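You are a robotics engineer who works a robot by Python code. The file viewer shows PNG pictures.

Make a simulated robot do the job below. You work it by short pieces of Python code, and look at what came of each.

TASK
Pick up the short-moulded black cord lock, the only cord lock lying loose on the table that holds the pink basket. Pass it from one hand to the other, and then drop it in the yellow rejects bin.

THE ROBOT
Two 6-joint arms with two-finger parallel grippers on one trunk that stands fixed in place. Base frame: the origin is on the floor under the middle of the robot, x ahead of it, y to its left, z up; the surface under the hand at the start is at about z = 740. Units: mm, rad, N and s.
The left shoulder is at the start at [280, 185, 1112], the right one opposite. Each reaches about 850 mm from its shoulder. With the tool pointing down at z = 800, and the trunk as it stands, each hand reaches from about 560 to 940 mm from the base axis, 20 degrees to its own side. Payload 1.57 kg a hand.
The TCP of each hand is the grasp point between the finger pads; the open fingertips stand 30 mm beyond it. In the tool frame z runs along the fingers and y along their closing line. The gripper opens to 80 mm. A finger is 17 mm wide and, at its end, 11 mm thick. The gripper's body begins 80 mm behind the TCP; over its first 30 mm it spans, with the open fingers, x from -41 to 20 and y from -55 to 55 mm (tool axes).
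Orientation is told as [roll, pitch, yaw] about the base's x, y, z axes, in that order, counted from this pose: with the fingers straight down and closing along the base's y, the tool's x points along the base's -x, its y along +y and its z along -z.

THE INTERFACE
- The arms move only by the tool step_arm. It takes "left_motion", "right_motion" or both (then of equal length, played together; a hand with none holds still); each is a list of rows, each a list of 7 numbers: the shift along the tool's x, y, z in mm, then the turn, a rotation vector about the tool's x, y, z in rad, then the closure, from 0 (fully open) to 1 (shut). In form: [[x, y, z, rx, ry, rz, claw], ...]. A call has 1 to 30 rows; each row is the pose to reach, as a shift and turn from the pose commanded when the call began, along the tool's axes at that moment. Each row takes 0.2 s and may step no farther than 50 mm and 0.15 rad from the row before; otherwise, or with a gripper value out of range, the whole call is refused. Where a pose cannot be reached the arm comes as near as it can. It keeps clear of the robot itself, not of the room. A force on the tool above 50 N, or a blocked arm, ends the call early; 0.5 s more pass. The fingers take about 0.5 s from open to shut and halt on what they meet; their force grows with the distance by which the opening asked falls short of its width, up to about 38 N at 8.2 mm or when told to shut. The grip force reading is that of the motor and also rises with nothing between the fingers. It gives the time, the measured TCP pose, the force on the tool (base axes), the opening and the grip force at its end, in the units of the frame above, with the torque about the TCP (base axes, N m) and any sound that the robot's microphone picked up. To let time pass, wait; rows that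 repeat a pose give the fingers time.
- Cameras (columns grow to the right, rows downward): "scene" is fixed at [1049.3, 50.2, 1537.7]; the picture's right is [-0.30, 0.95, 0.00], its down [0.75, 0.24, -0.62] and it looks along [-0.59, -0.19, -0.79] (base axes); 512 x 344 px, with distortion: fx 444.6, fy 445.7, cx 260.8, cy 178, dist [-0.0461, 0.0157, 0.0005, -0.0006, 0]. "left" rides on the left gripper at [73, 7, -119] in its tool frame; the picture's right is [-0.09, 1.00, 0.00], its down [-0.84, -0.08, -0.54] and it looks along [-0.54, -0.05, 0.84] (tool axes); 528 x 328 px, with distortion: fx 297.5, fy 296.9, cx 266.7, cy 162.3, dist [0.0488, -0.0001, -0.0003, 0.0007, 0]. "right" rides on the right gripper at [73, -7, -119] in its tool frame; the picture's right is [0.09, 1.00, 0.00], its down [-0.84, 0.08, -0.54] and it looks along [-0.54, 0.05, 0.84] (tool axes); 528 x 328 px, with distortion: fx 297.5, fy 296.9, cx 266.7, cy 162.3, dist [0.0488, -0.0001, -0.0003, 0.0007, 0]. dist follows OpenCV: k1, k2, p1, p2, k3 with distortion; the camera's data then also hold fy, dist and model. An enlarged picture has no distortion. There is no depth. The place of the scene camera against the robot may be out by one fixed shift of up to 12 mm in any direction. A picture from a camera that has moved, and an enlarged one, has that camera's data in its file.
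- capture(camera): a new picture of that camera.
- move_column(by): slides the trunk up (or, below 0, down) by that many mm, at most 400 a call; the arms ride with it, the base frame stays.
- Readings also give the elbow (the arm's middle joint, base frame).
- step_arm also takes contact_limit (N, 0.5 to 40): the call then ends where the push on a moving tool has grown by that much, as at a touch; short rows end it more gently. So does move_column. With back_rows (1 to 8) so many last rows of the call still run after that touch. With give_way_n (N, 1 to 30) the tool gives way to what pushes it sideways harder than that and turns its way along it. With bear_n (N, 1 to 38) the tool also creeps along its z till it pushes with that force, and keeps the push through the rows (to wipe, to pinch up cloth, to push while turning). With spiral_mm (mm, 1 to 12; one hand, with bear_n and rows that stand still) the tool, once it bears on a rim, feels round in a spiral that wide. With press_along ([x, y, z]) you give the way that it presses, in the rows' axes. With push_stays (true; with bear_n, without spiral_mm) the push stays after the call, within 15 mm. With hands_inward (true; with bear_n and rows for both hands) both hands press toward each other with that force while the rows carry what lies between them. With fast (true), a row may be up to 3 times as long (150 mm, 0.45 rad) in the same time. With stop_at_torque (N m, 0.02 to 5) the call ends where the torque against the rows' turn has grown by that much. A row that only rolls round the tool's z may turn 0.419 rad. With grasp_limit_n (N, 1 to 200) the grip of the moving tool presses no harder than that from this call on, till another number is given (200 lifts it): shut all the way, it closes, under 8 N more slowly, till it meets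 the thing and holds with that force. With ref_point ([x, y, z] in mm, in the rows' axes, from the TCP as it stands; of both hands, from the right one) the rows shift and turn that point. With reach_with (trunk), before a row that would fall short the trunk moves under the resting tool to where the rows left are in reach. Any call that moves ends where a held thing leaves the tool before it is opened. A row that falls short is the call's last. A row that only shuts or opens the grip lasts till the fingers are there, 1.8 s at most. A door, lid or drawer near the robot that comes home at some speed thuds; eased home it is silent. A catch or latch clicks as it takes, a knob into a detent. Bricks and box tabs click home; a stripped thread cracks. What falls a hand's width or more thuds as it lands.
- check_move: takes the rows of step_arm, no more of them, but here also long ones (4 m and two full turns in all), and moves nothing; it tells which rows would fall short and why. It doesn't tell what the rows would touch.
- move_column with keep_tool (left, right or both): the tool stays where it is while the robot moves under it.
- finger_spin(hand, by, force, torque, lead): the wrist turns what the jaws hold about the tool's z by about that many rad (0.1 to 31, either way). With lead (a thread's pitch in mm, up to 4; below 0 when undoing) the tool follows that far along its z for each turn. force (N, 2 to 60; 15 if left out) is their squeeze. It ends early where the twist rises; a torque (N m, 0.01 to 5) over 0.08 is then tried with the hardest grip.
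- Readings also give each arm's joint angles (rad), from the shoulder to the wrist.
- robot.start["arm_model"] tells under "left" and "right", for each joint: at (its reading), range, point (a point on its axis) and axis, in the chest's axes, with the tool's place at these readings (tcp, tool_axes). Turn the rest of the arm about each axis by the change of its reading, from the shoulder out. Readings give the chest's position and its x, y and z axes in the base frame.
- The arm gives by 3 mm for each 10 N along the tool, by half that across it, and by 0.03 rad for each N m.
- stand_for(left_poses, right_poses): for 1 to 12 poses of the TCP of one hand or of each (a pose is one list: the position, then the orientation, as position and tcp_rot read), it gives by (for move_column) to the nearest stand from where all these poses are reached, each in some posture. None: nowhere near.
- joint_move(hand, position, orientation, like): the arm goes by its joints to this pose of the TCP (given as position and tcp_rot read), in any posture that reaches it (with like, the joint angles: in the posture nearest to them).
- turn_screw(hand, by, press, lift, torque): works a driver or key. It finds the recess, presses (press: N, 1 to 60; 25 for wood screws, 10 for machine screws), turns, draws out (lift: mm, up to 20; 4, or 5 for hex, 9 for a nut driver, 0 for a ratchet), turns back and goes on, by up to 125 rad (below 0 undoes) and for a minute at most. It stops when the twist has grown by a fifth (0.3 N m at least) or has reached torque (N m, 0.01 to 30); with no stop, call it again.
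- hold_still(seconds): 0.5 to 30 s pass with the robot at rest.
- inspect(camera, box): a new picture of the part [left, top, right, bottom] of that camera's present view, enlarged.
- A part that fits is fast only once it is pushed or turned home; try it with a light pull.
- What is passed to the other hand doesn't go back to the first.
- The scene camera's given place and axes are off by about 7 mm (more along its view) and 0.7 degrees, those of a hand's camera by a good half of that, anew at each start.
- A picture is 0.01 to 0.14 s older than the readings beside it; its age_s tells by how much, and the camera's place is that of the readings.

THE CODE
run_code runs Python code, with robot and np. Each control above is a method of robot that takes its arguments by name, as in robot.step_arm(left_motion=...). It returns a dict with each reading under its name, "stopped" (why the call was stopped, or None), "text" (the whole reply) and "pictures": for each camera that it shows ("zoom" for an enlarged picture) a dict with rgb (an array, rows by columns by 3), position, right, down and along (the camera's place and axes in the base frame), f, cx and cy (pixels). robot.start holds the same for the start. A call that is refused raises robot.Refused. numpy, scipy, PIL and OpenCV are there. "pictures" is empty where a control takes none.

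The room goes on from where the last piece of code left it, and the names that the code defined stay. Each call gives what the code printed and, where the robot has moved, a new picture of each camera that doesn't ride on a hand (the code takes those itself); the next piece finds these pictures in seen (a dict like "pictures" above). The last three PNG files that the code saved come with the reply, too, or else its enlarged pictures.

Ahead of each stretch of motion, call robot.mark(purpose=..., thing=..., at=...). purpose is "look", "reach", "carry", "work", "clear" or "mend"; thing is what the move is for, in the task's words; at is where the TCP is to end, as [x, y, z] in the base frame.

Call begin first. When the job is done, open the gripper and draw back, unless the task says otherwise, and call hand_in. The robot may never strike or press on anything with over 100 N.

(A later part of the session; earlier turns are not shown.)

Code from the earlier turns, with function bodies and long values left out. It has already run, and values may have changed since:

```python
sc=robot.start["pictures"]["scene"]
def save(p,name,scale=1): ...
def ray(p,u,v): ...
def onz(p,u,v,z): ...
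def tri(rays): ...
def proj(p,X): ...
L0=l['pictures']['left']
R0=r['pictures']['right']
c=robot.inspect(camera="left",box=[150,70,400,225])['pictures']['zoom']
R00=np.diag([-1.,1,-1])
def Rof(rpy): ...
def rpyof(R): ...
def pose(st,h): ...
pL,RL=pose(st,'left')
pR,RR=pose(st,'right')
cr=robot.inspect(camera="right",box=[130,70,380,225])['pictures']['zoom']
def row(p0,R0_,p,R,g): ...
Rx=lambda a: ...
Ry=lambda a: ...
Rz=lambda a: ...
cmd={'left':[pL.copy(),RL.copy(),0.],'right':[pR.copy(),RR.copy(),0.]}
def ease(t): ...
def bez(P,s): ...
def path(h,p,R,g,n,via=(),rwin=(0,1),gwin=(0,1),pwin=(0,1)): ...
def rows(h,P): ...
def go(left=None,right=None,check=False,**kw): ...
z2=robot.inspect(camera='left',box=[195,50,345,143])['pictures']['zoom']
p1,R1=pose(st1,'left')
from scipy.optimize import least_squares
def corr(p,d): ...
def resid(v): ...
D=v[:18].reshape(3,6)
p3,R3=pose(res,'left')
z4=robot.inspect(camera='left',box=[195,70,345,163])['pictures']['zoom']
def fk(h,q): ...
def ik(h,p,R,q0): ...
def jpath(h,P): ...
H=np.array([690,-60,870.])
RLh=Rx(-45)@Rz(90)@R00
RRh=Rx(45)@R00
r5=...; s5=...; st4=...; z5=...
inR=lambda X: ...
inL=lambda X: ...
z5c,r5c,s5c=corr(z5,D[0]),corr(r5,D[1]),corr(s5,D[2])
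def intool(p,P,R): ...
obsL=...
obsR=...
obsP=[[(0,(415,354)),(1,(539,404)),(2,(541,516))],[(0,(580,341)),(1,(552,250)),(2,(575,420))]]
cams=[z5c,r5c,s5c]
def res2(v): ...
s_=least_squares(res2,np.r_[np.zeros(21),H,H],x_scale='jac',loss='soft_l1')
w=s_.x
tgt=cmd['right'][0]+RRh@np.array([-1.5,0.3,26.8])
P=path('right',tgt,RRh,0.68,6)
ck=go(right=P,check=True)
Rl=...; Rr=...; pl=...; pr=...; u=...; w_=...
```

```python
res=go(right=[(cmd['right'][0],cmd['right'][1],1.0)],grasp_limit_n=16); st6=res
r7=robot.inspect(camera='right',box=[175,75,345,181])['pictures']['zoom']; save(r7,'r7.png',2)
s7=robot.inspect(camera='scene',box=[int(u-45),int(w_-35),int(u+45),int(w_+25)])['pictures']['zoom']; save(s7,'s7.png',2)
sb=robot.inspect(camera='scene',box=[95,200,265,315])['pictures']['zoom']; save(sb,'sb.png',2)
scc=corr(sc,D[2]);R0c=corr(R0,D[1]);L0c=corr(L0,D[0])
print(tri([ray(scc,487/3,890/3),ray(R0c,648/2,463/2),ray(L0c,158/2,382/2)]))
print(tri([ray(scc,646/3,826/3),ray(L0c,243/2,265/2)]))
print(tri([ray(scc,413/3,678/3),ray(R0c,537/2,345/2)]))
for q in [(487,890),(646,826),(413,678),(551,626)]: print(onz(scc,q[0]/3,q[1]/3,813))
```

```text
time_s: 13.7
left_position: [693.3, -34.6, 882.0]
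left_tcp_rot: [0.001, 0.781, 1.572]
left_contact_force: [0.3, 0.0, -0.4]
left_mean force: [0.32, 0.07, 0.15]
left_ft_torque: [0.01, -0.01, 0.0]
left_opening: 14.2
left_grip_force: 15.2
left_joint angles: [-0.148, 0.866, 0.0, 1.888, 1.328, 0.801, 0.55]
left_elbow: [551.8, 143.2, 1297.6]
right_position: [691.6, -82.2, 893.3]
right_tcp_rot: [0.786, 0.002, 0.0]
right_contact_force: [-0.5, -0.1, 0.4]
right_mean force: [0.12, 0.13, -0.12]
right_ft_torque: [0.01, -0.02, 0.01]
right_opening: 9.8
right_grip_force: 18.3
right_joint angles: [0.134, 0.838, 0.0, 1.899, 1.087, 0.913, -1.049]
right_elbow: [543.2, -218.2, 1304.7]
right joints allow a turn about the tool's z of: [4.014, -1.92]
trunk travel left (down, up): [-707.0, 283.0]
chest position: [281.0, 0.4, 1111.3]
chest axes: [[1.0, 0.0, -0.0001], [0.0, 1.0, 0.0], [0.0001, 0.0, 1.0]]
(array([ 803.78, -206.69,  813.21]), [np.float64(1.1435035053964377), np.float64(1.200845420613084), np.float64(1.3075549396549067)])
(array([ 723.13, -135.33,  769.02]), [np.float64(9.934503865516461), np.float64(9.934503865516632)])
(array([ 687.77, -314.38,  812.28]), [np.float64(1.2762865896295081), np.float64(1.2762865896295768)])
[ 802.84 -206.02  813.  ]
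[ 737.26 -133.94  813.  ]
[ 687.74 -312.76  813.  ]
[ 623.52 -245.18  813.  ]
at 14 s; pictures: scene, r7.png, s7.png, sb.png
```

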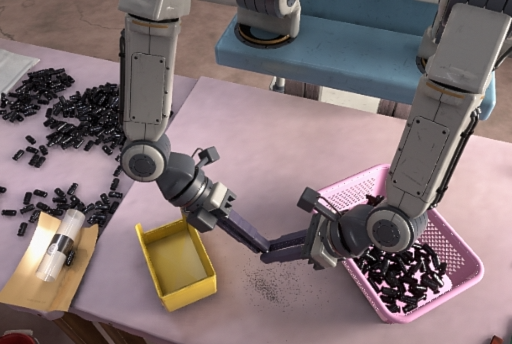

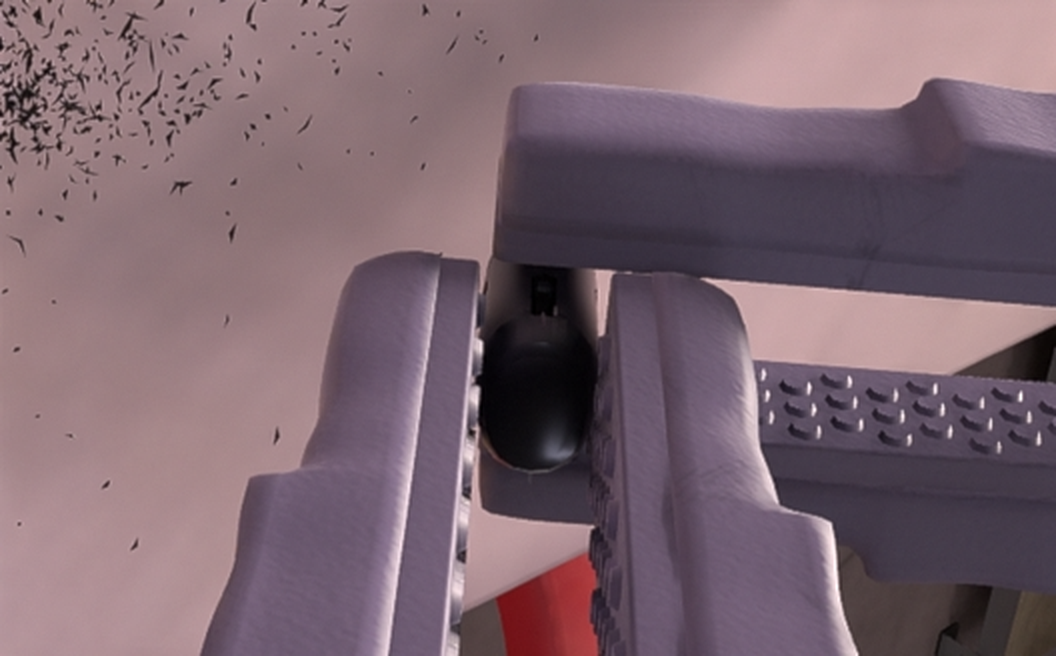

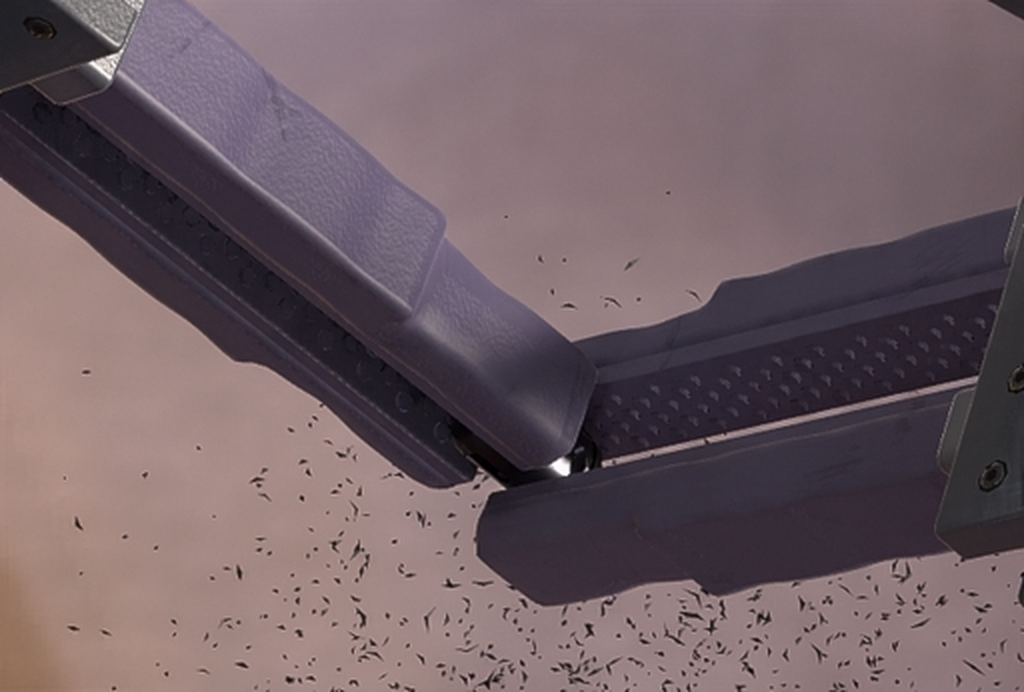

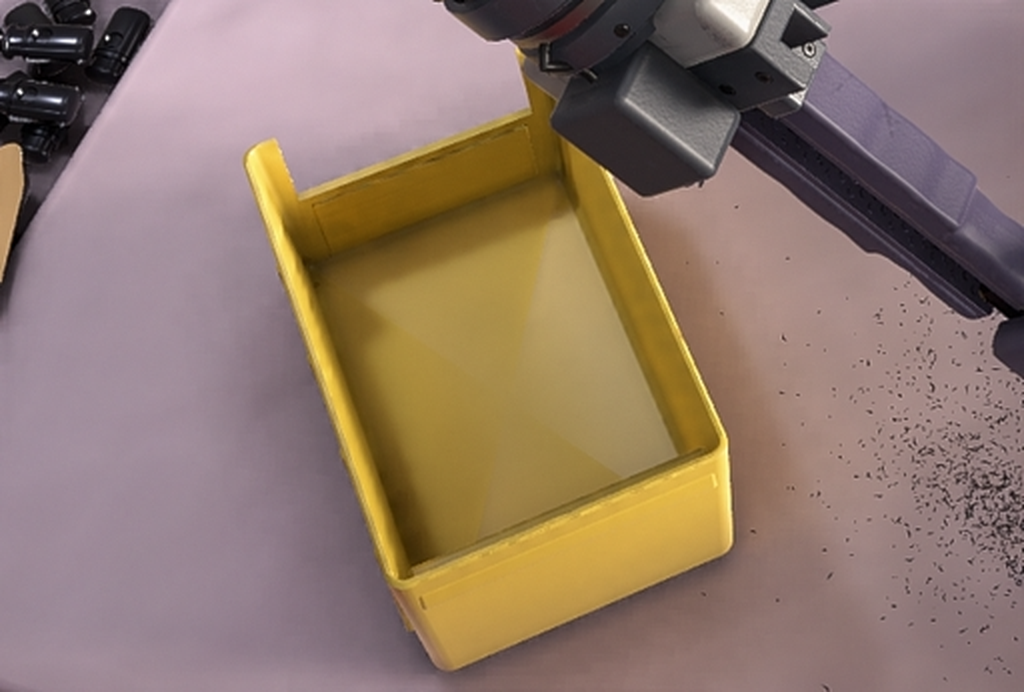

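```python
p0_,R0_,_=cmd['left']
back=p0_+RLh@np.array([-10,0,-110])
robot.mark(purpose="clear",thing="short-moulded black cord lock, passed to the right hand",at=[float(x) for x in back])
cmd['left'][2]=0.6
P=[(p0_,R0_,0.6)]+path('left',back,R0_,0.0,7,via=[p0_+RLh@np.array([-10,0,-40])],gwin=(0.1,1))
res=go(left=P); st7=res
r8=robot.inspect(camera='right',box=[175,75,345,181])['pictures']['zoom']; save(r8,'r8.png',2)
s8=robot.inspect(camera='scene',box=[int(u-45),int(w_-35),int(u+45),int(w_+25)])['pictures']['zoom']; save(s8,'s8.png',2)
```

```text
time_s: 16.0
left_position: [691.0, 50.0, 951.4]
left_tcp_rot: [-0.003, 0.783, 1.573]
left_contact_force: [-1.0, 0.6, -0.4]
left_ft_torque: [-0.02, 0.01, -0.03]
left_opening: 79.8
left_grip_force: 0.1
left_joint angles: [0.058, 0.675, 0.0, 1.937, 1.068, 0.934, 0.672]
left_elbow: [515.6, 197.8, 1346.5]
right_position: [691.6, -82.1, 893.2]
right_tcp_rot: [0.786, 0.004, 0.0]
right_contact_force: [-0.9, 0.0, 0.4]
right_ft_torque: [0.01, -0.01, -0.01]
right_opening: 9.8
right_grip_force: 18.2
right_joint angles: [0.134, 0.838, 0.0, 1.899, 1.087, 0.913, -1.049]
right_elbow: [546.0, -221.5, 1303.7]
left joints allow a turn about the tool's z of: [3.665, -2.269]
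trunk travel left (down, up): [-707.0, 283.0]
chest position: [281.0, 0.4, 1111.2]
chest axes: [[1.0, -0.0001, -0.0001], [0.0001, 1.0, 0.0], [0.0001, 0.0, 1.0]]
at 16 s; pictures: scene, r8.png, s8.png
```

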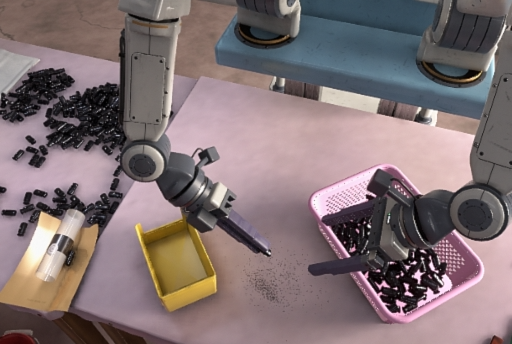

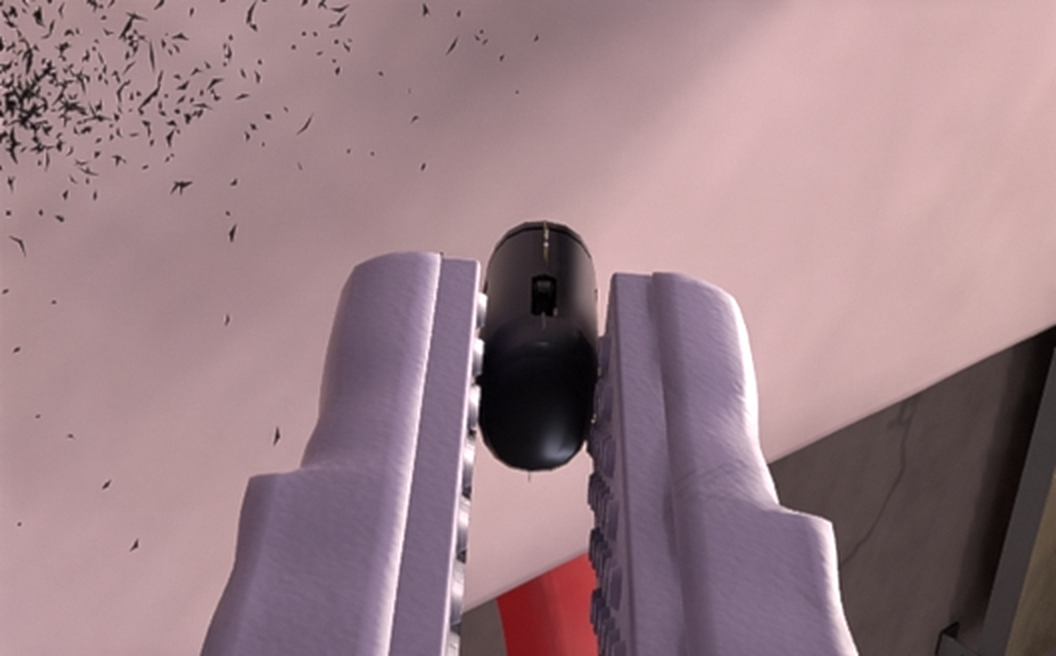

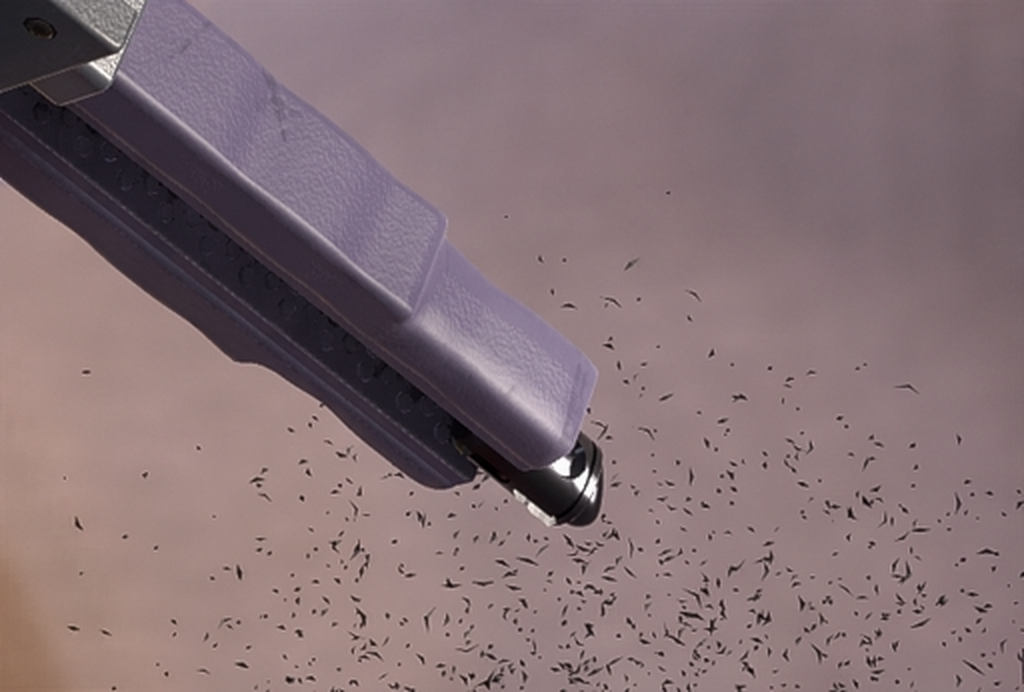

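```python
drop=np.array([716,-222,826.])
P=path('right',drop,R00,1.0,12,via=[[703,-165,915],[716,-224,925]],rwin=(0,.8))
A=np.array([737.3,-134.]);B=np.array([623.5,-245.2]);n=np.array([(A-B)[1],-(A-B)[0]]);n/=np.linalg.norm(n)
cl=[]
for p,R,g in P:
    tip=p+R[:,2]*49; s=(tip[:2]-A)@n
    cl.append(np.hypot(s,max(0,tip[2]-813))); print(tip,round(s,1))
print(min(cl))
ck=go(right=P,check=True)
if min(cl)>25 and 'every row is in reach' in ck['text']:
    robot.mark(purpose="carry",thing="short-moulded black cord lock, to the yellow rejects bin",at=[float(x) for x in drop])
    res=go(right=P)
    save(robot.capture(camera='right')['pictures']['right'],'r9.png',2)
    save(robot.inspect(camera='scene',box=[95,200,265,315])['pictures']['zoom'],'s9.png',2)
```

```text
[692.18 -52.45 857.67] -89.9
[694.07 -68.06 859.12] -77.4
[696.95 -90.82 860.98] -59.1
[ 700.49 -117.75  862.27] -37.3
[ 704.34 -145.71  861.56] -14.7
[ 708.06 -171.74  857.23] 6.6
[ 711.25 -193.38  848.04] 24.3
[ 713.63 -209.04  833.77] 37.1
[ 715.1  -218.18  815.79] 44.7
[ 715.79 -221.46  797.24] 47.5
[ 715.99 -222.05  782.72] 48.1
[ 716. -222.  777.] 48.1
42.5445894208055
every row is in reach
time_s: 18.8
left_position: [691.1, 49.9, 951.3]
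left_tcp_rot: [-0.003, 0.783, 1.573]
left_contact_force: [-0.2, 0.4, 0.1]
left_ft_torque: [0.01, 0.03, 0.0]
left_opening: 79.8
left_grip_force: 0.1
left_joint angles: [0.058, 0.677, 0.0, 1.937, 1.068, 0.934, 0.672]
left_elbow: [515.6, 197.8, 1346.5]
right_position: [716.4, -221.7, 826.0]
right_tcp_rot: [0.0, 0.0, -0.002]
right_contact_force: [-0.5, 0.7, -1.1]
right_ft_torque: [-0.02, 0.04, 0.0]
right_opening: 9.8
right_grip_force: 18.5
right_joint angles: [0.084, 0.873, 0.0, 1.801, -0.002, 0.466, -0.08]
right_elbow: [555.7, -206.4, 1293.3]
right joints allow a turn about the tool's z of: [2.967, -2.793]
trunk travel left (down, up): [-707.0, 283.0]
chest position: [281.0, 0.4, 1111.2]
chest axes: [[1.0, 0.0, -0.0001], [0.0, 1.0, 0.0], [0.0001, 0.0, 1.0]]
at 19 s; pictures: scene, r9.png, s9.png
```

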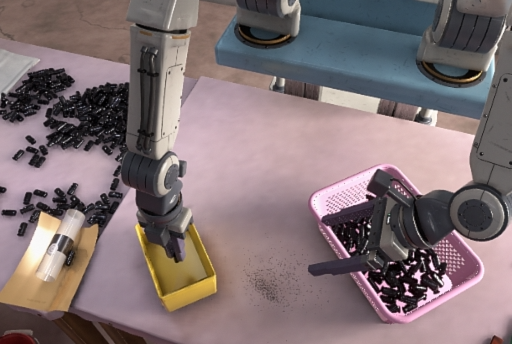

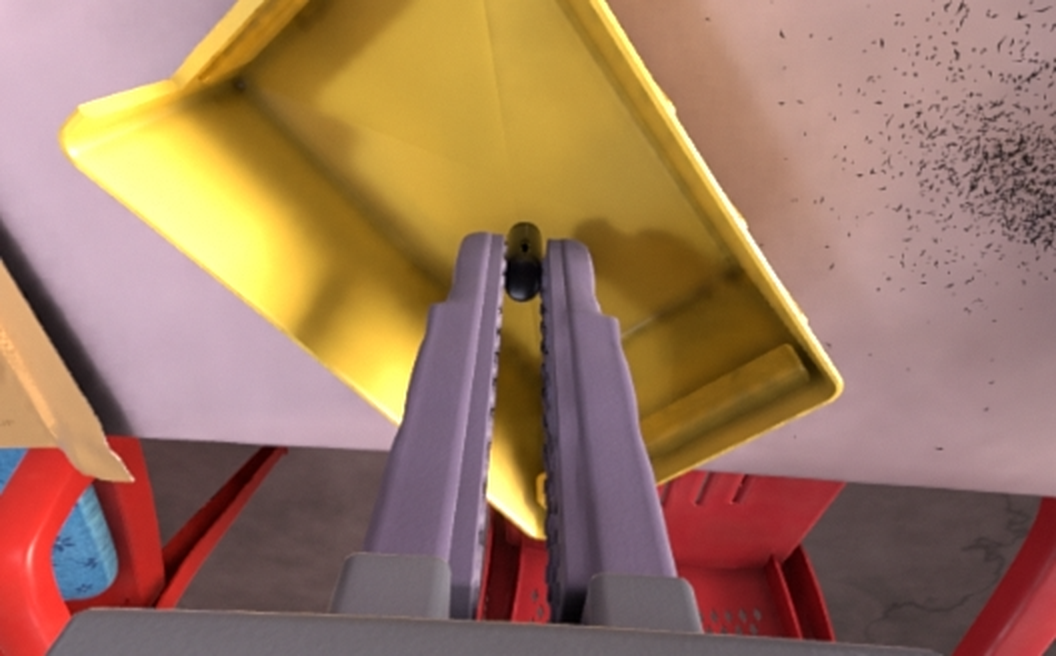

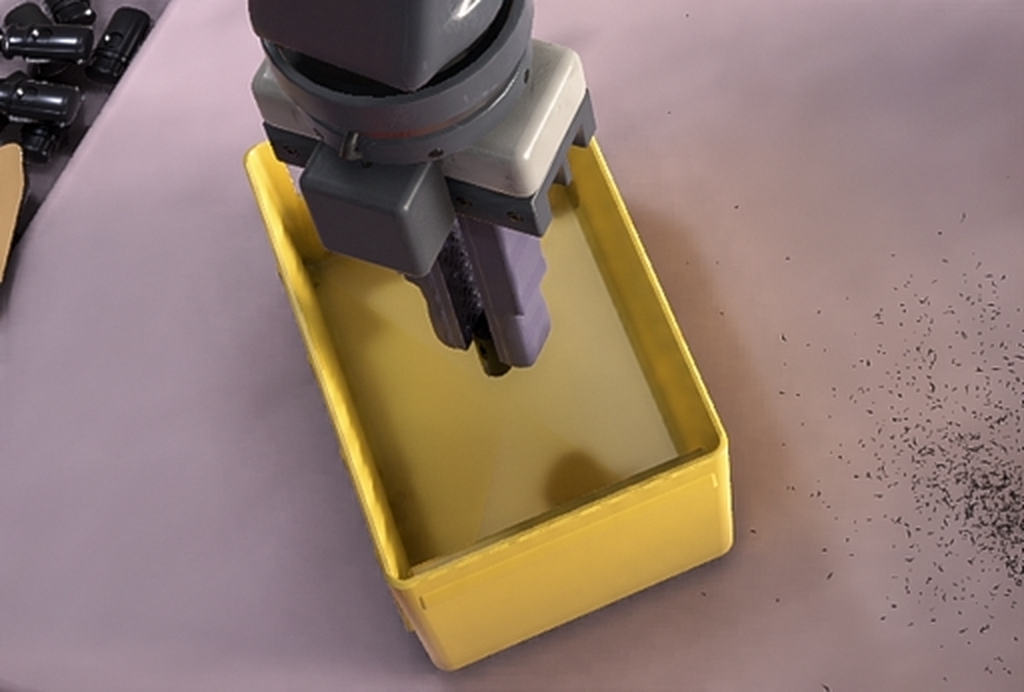

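```python
p0_,R0_,_=cmd['right']
up=np.array([680,-230,980.])
robot.mark(purpose="clear",thing="short-moulded black cord lock, dropped in the yellow rejects bin",at=[float(x) for x in up])
cmd['right'][2]=0.58
P=[(p0_,R0_,0.58)]+path('right',up,R0_,0.0,9,via=[p0_+[0,0,90]],gwin=(0.45,1))
res=go(right=P)
save(robot.capture(camera='right')['pictures']['right'],'r10.png',2)
save(robot.inspect(camera='scene',box=[95,200,265,315])['pictures']['zoom'],'s10.png',2)
save(robot.capture(camera='scene')['pictures']['scene'],'s11.png',3)
```

```text
time_s: 21.5
left_position: [691.1, 49.8, 951.3]
left_tcp_rot: [-0.004, 0.784, 1.57]
left_contact_force: [0.9, 0.4, -0.6]
left_ft_torque: [-0.01, 0.03, 0.0]
left_opening: 79.8
left_grip_force: 0.0
left_joint angles: [0.058, 0.677, 0.0, 1.937, 1.068, 0.934, 0.672]
left_elbow: [515.6, 197.8, 1346.5]
right_position: [681.0, -229.1, 981.0]
right_tcp_rot: [-0.004, 0.0, -0.004]
right_contact_force: [-0.7, -0.9, 0.1]
right_ft_torque: [-0.03, 0.03, 0.03]
right_opening: 79.7
right_grip_force: 0.0
right_joint angles: [0.106, 0.452, 0.0, 1.923, -0.005, 0.764, -0.099]
right_elbow: [454.7, -202.8, 1391.4]
right joints allow a turn about the tool's z of: [3.142, -2.793]
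trunk travel left (down, up): [-707.0, 283.0]
chest position: [281.0, 0.4, 1111.3]
chest axes: [[1.0, 0.0, -0.0001], [0.0, 1.0, 0.0], [0.0001, 0.0, 1.0]]
at 21 s; pictures: scene, r10.png, s10.png, s11.png
```

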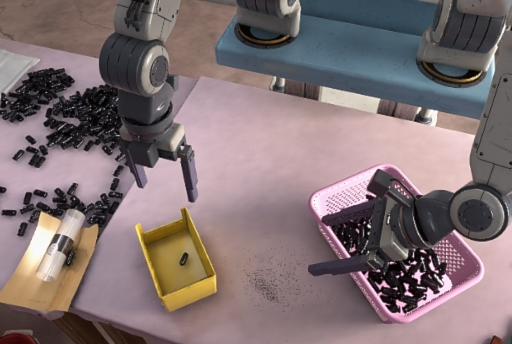

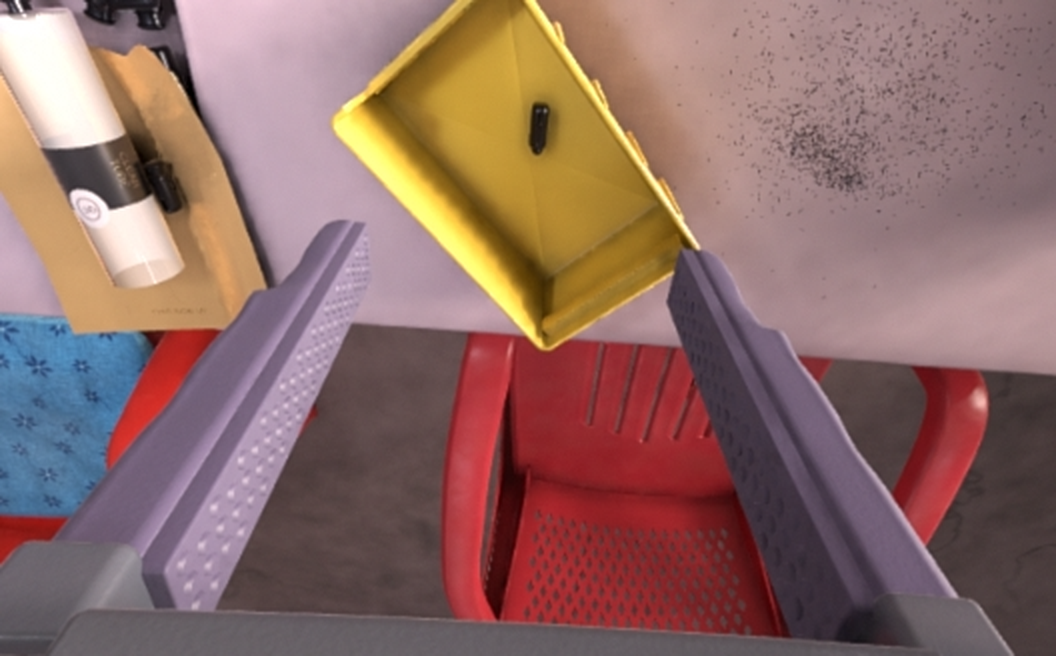

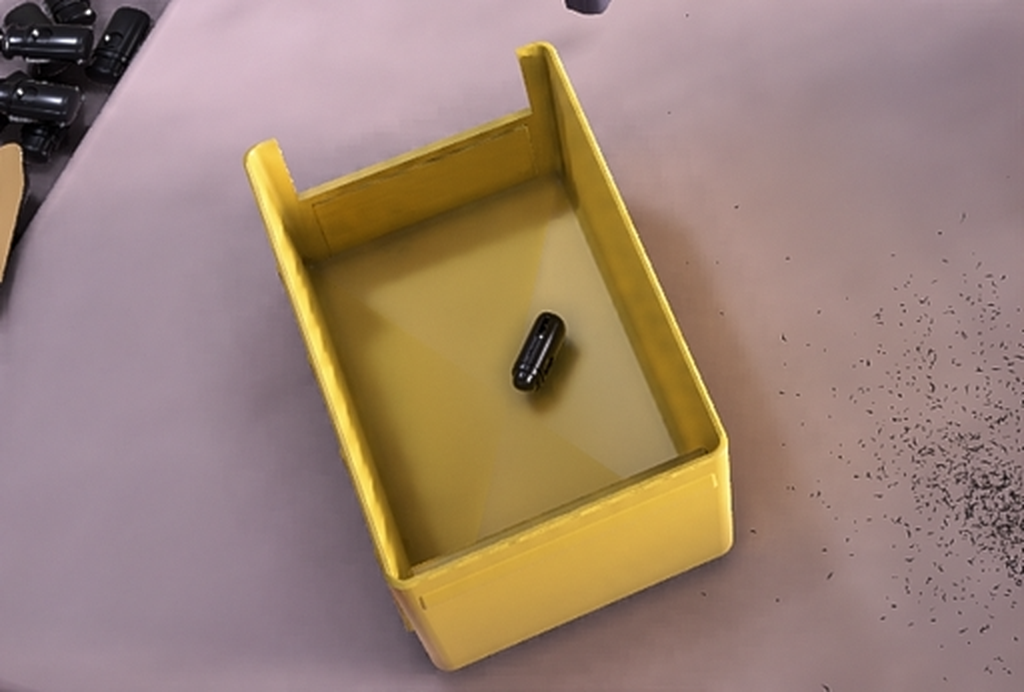

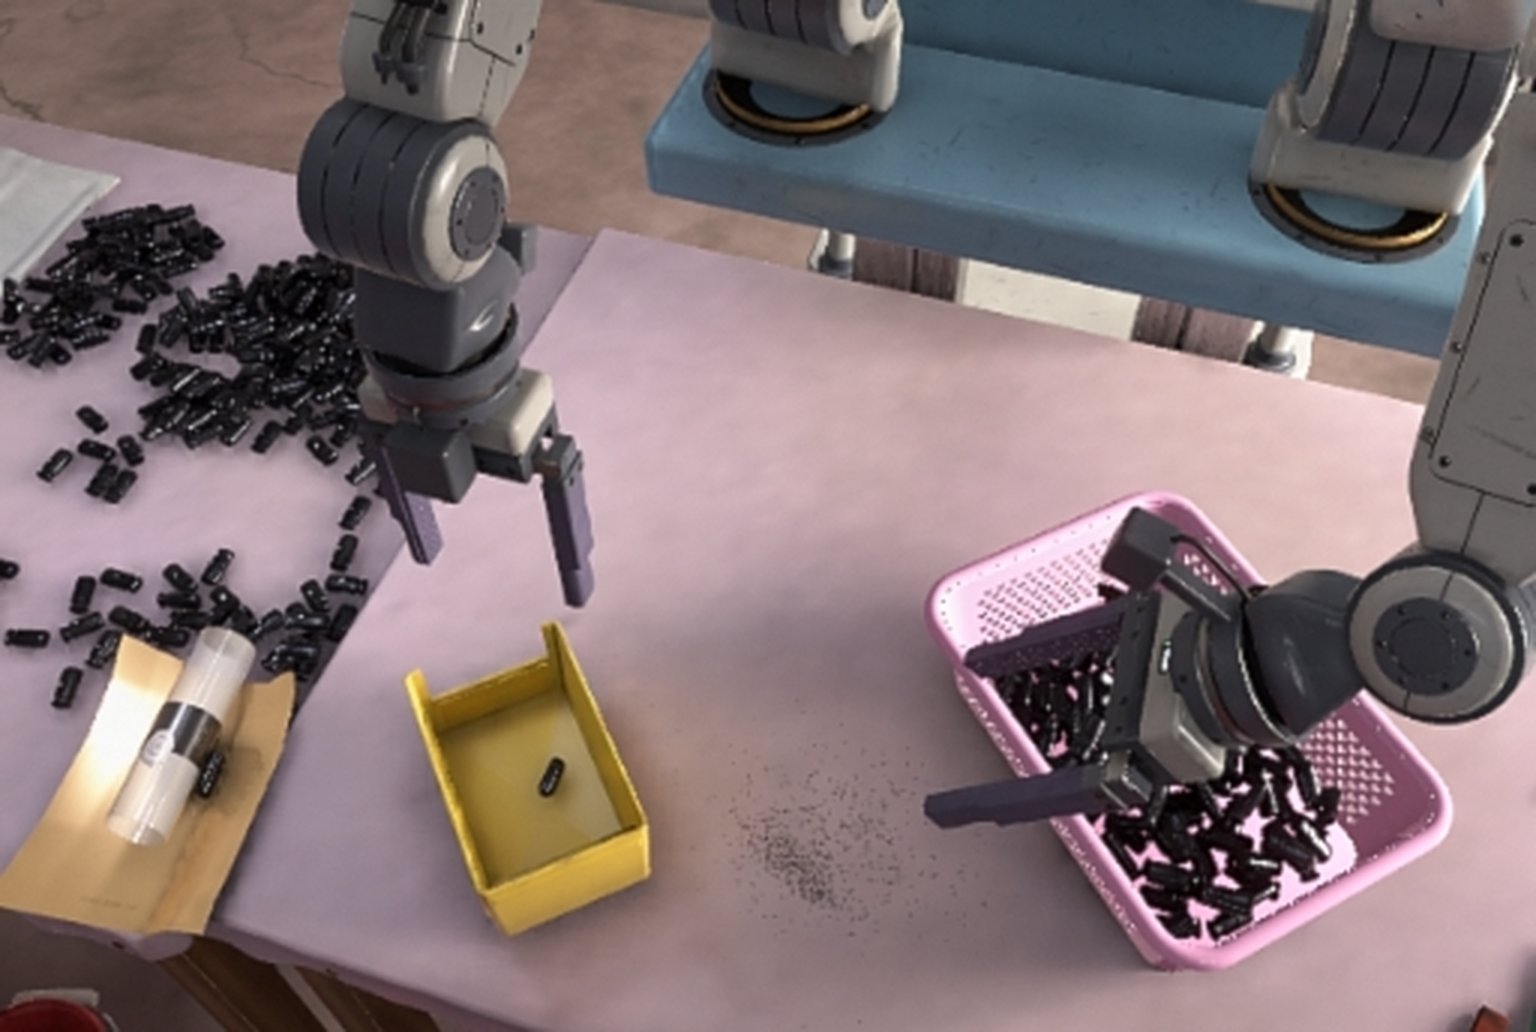

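Request:
hand_in()

```text
Handed in.
```

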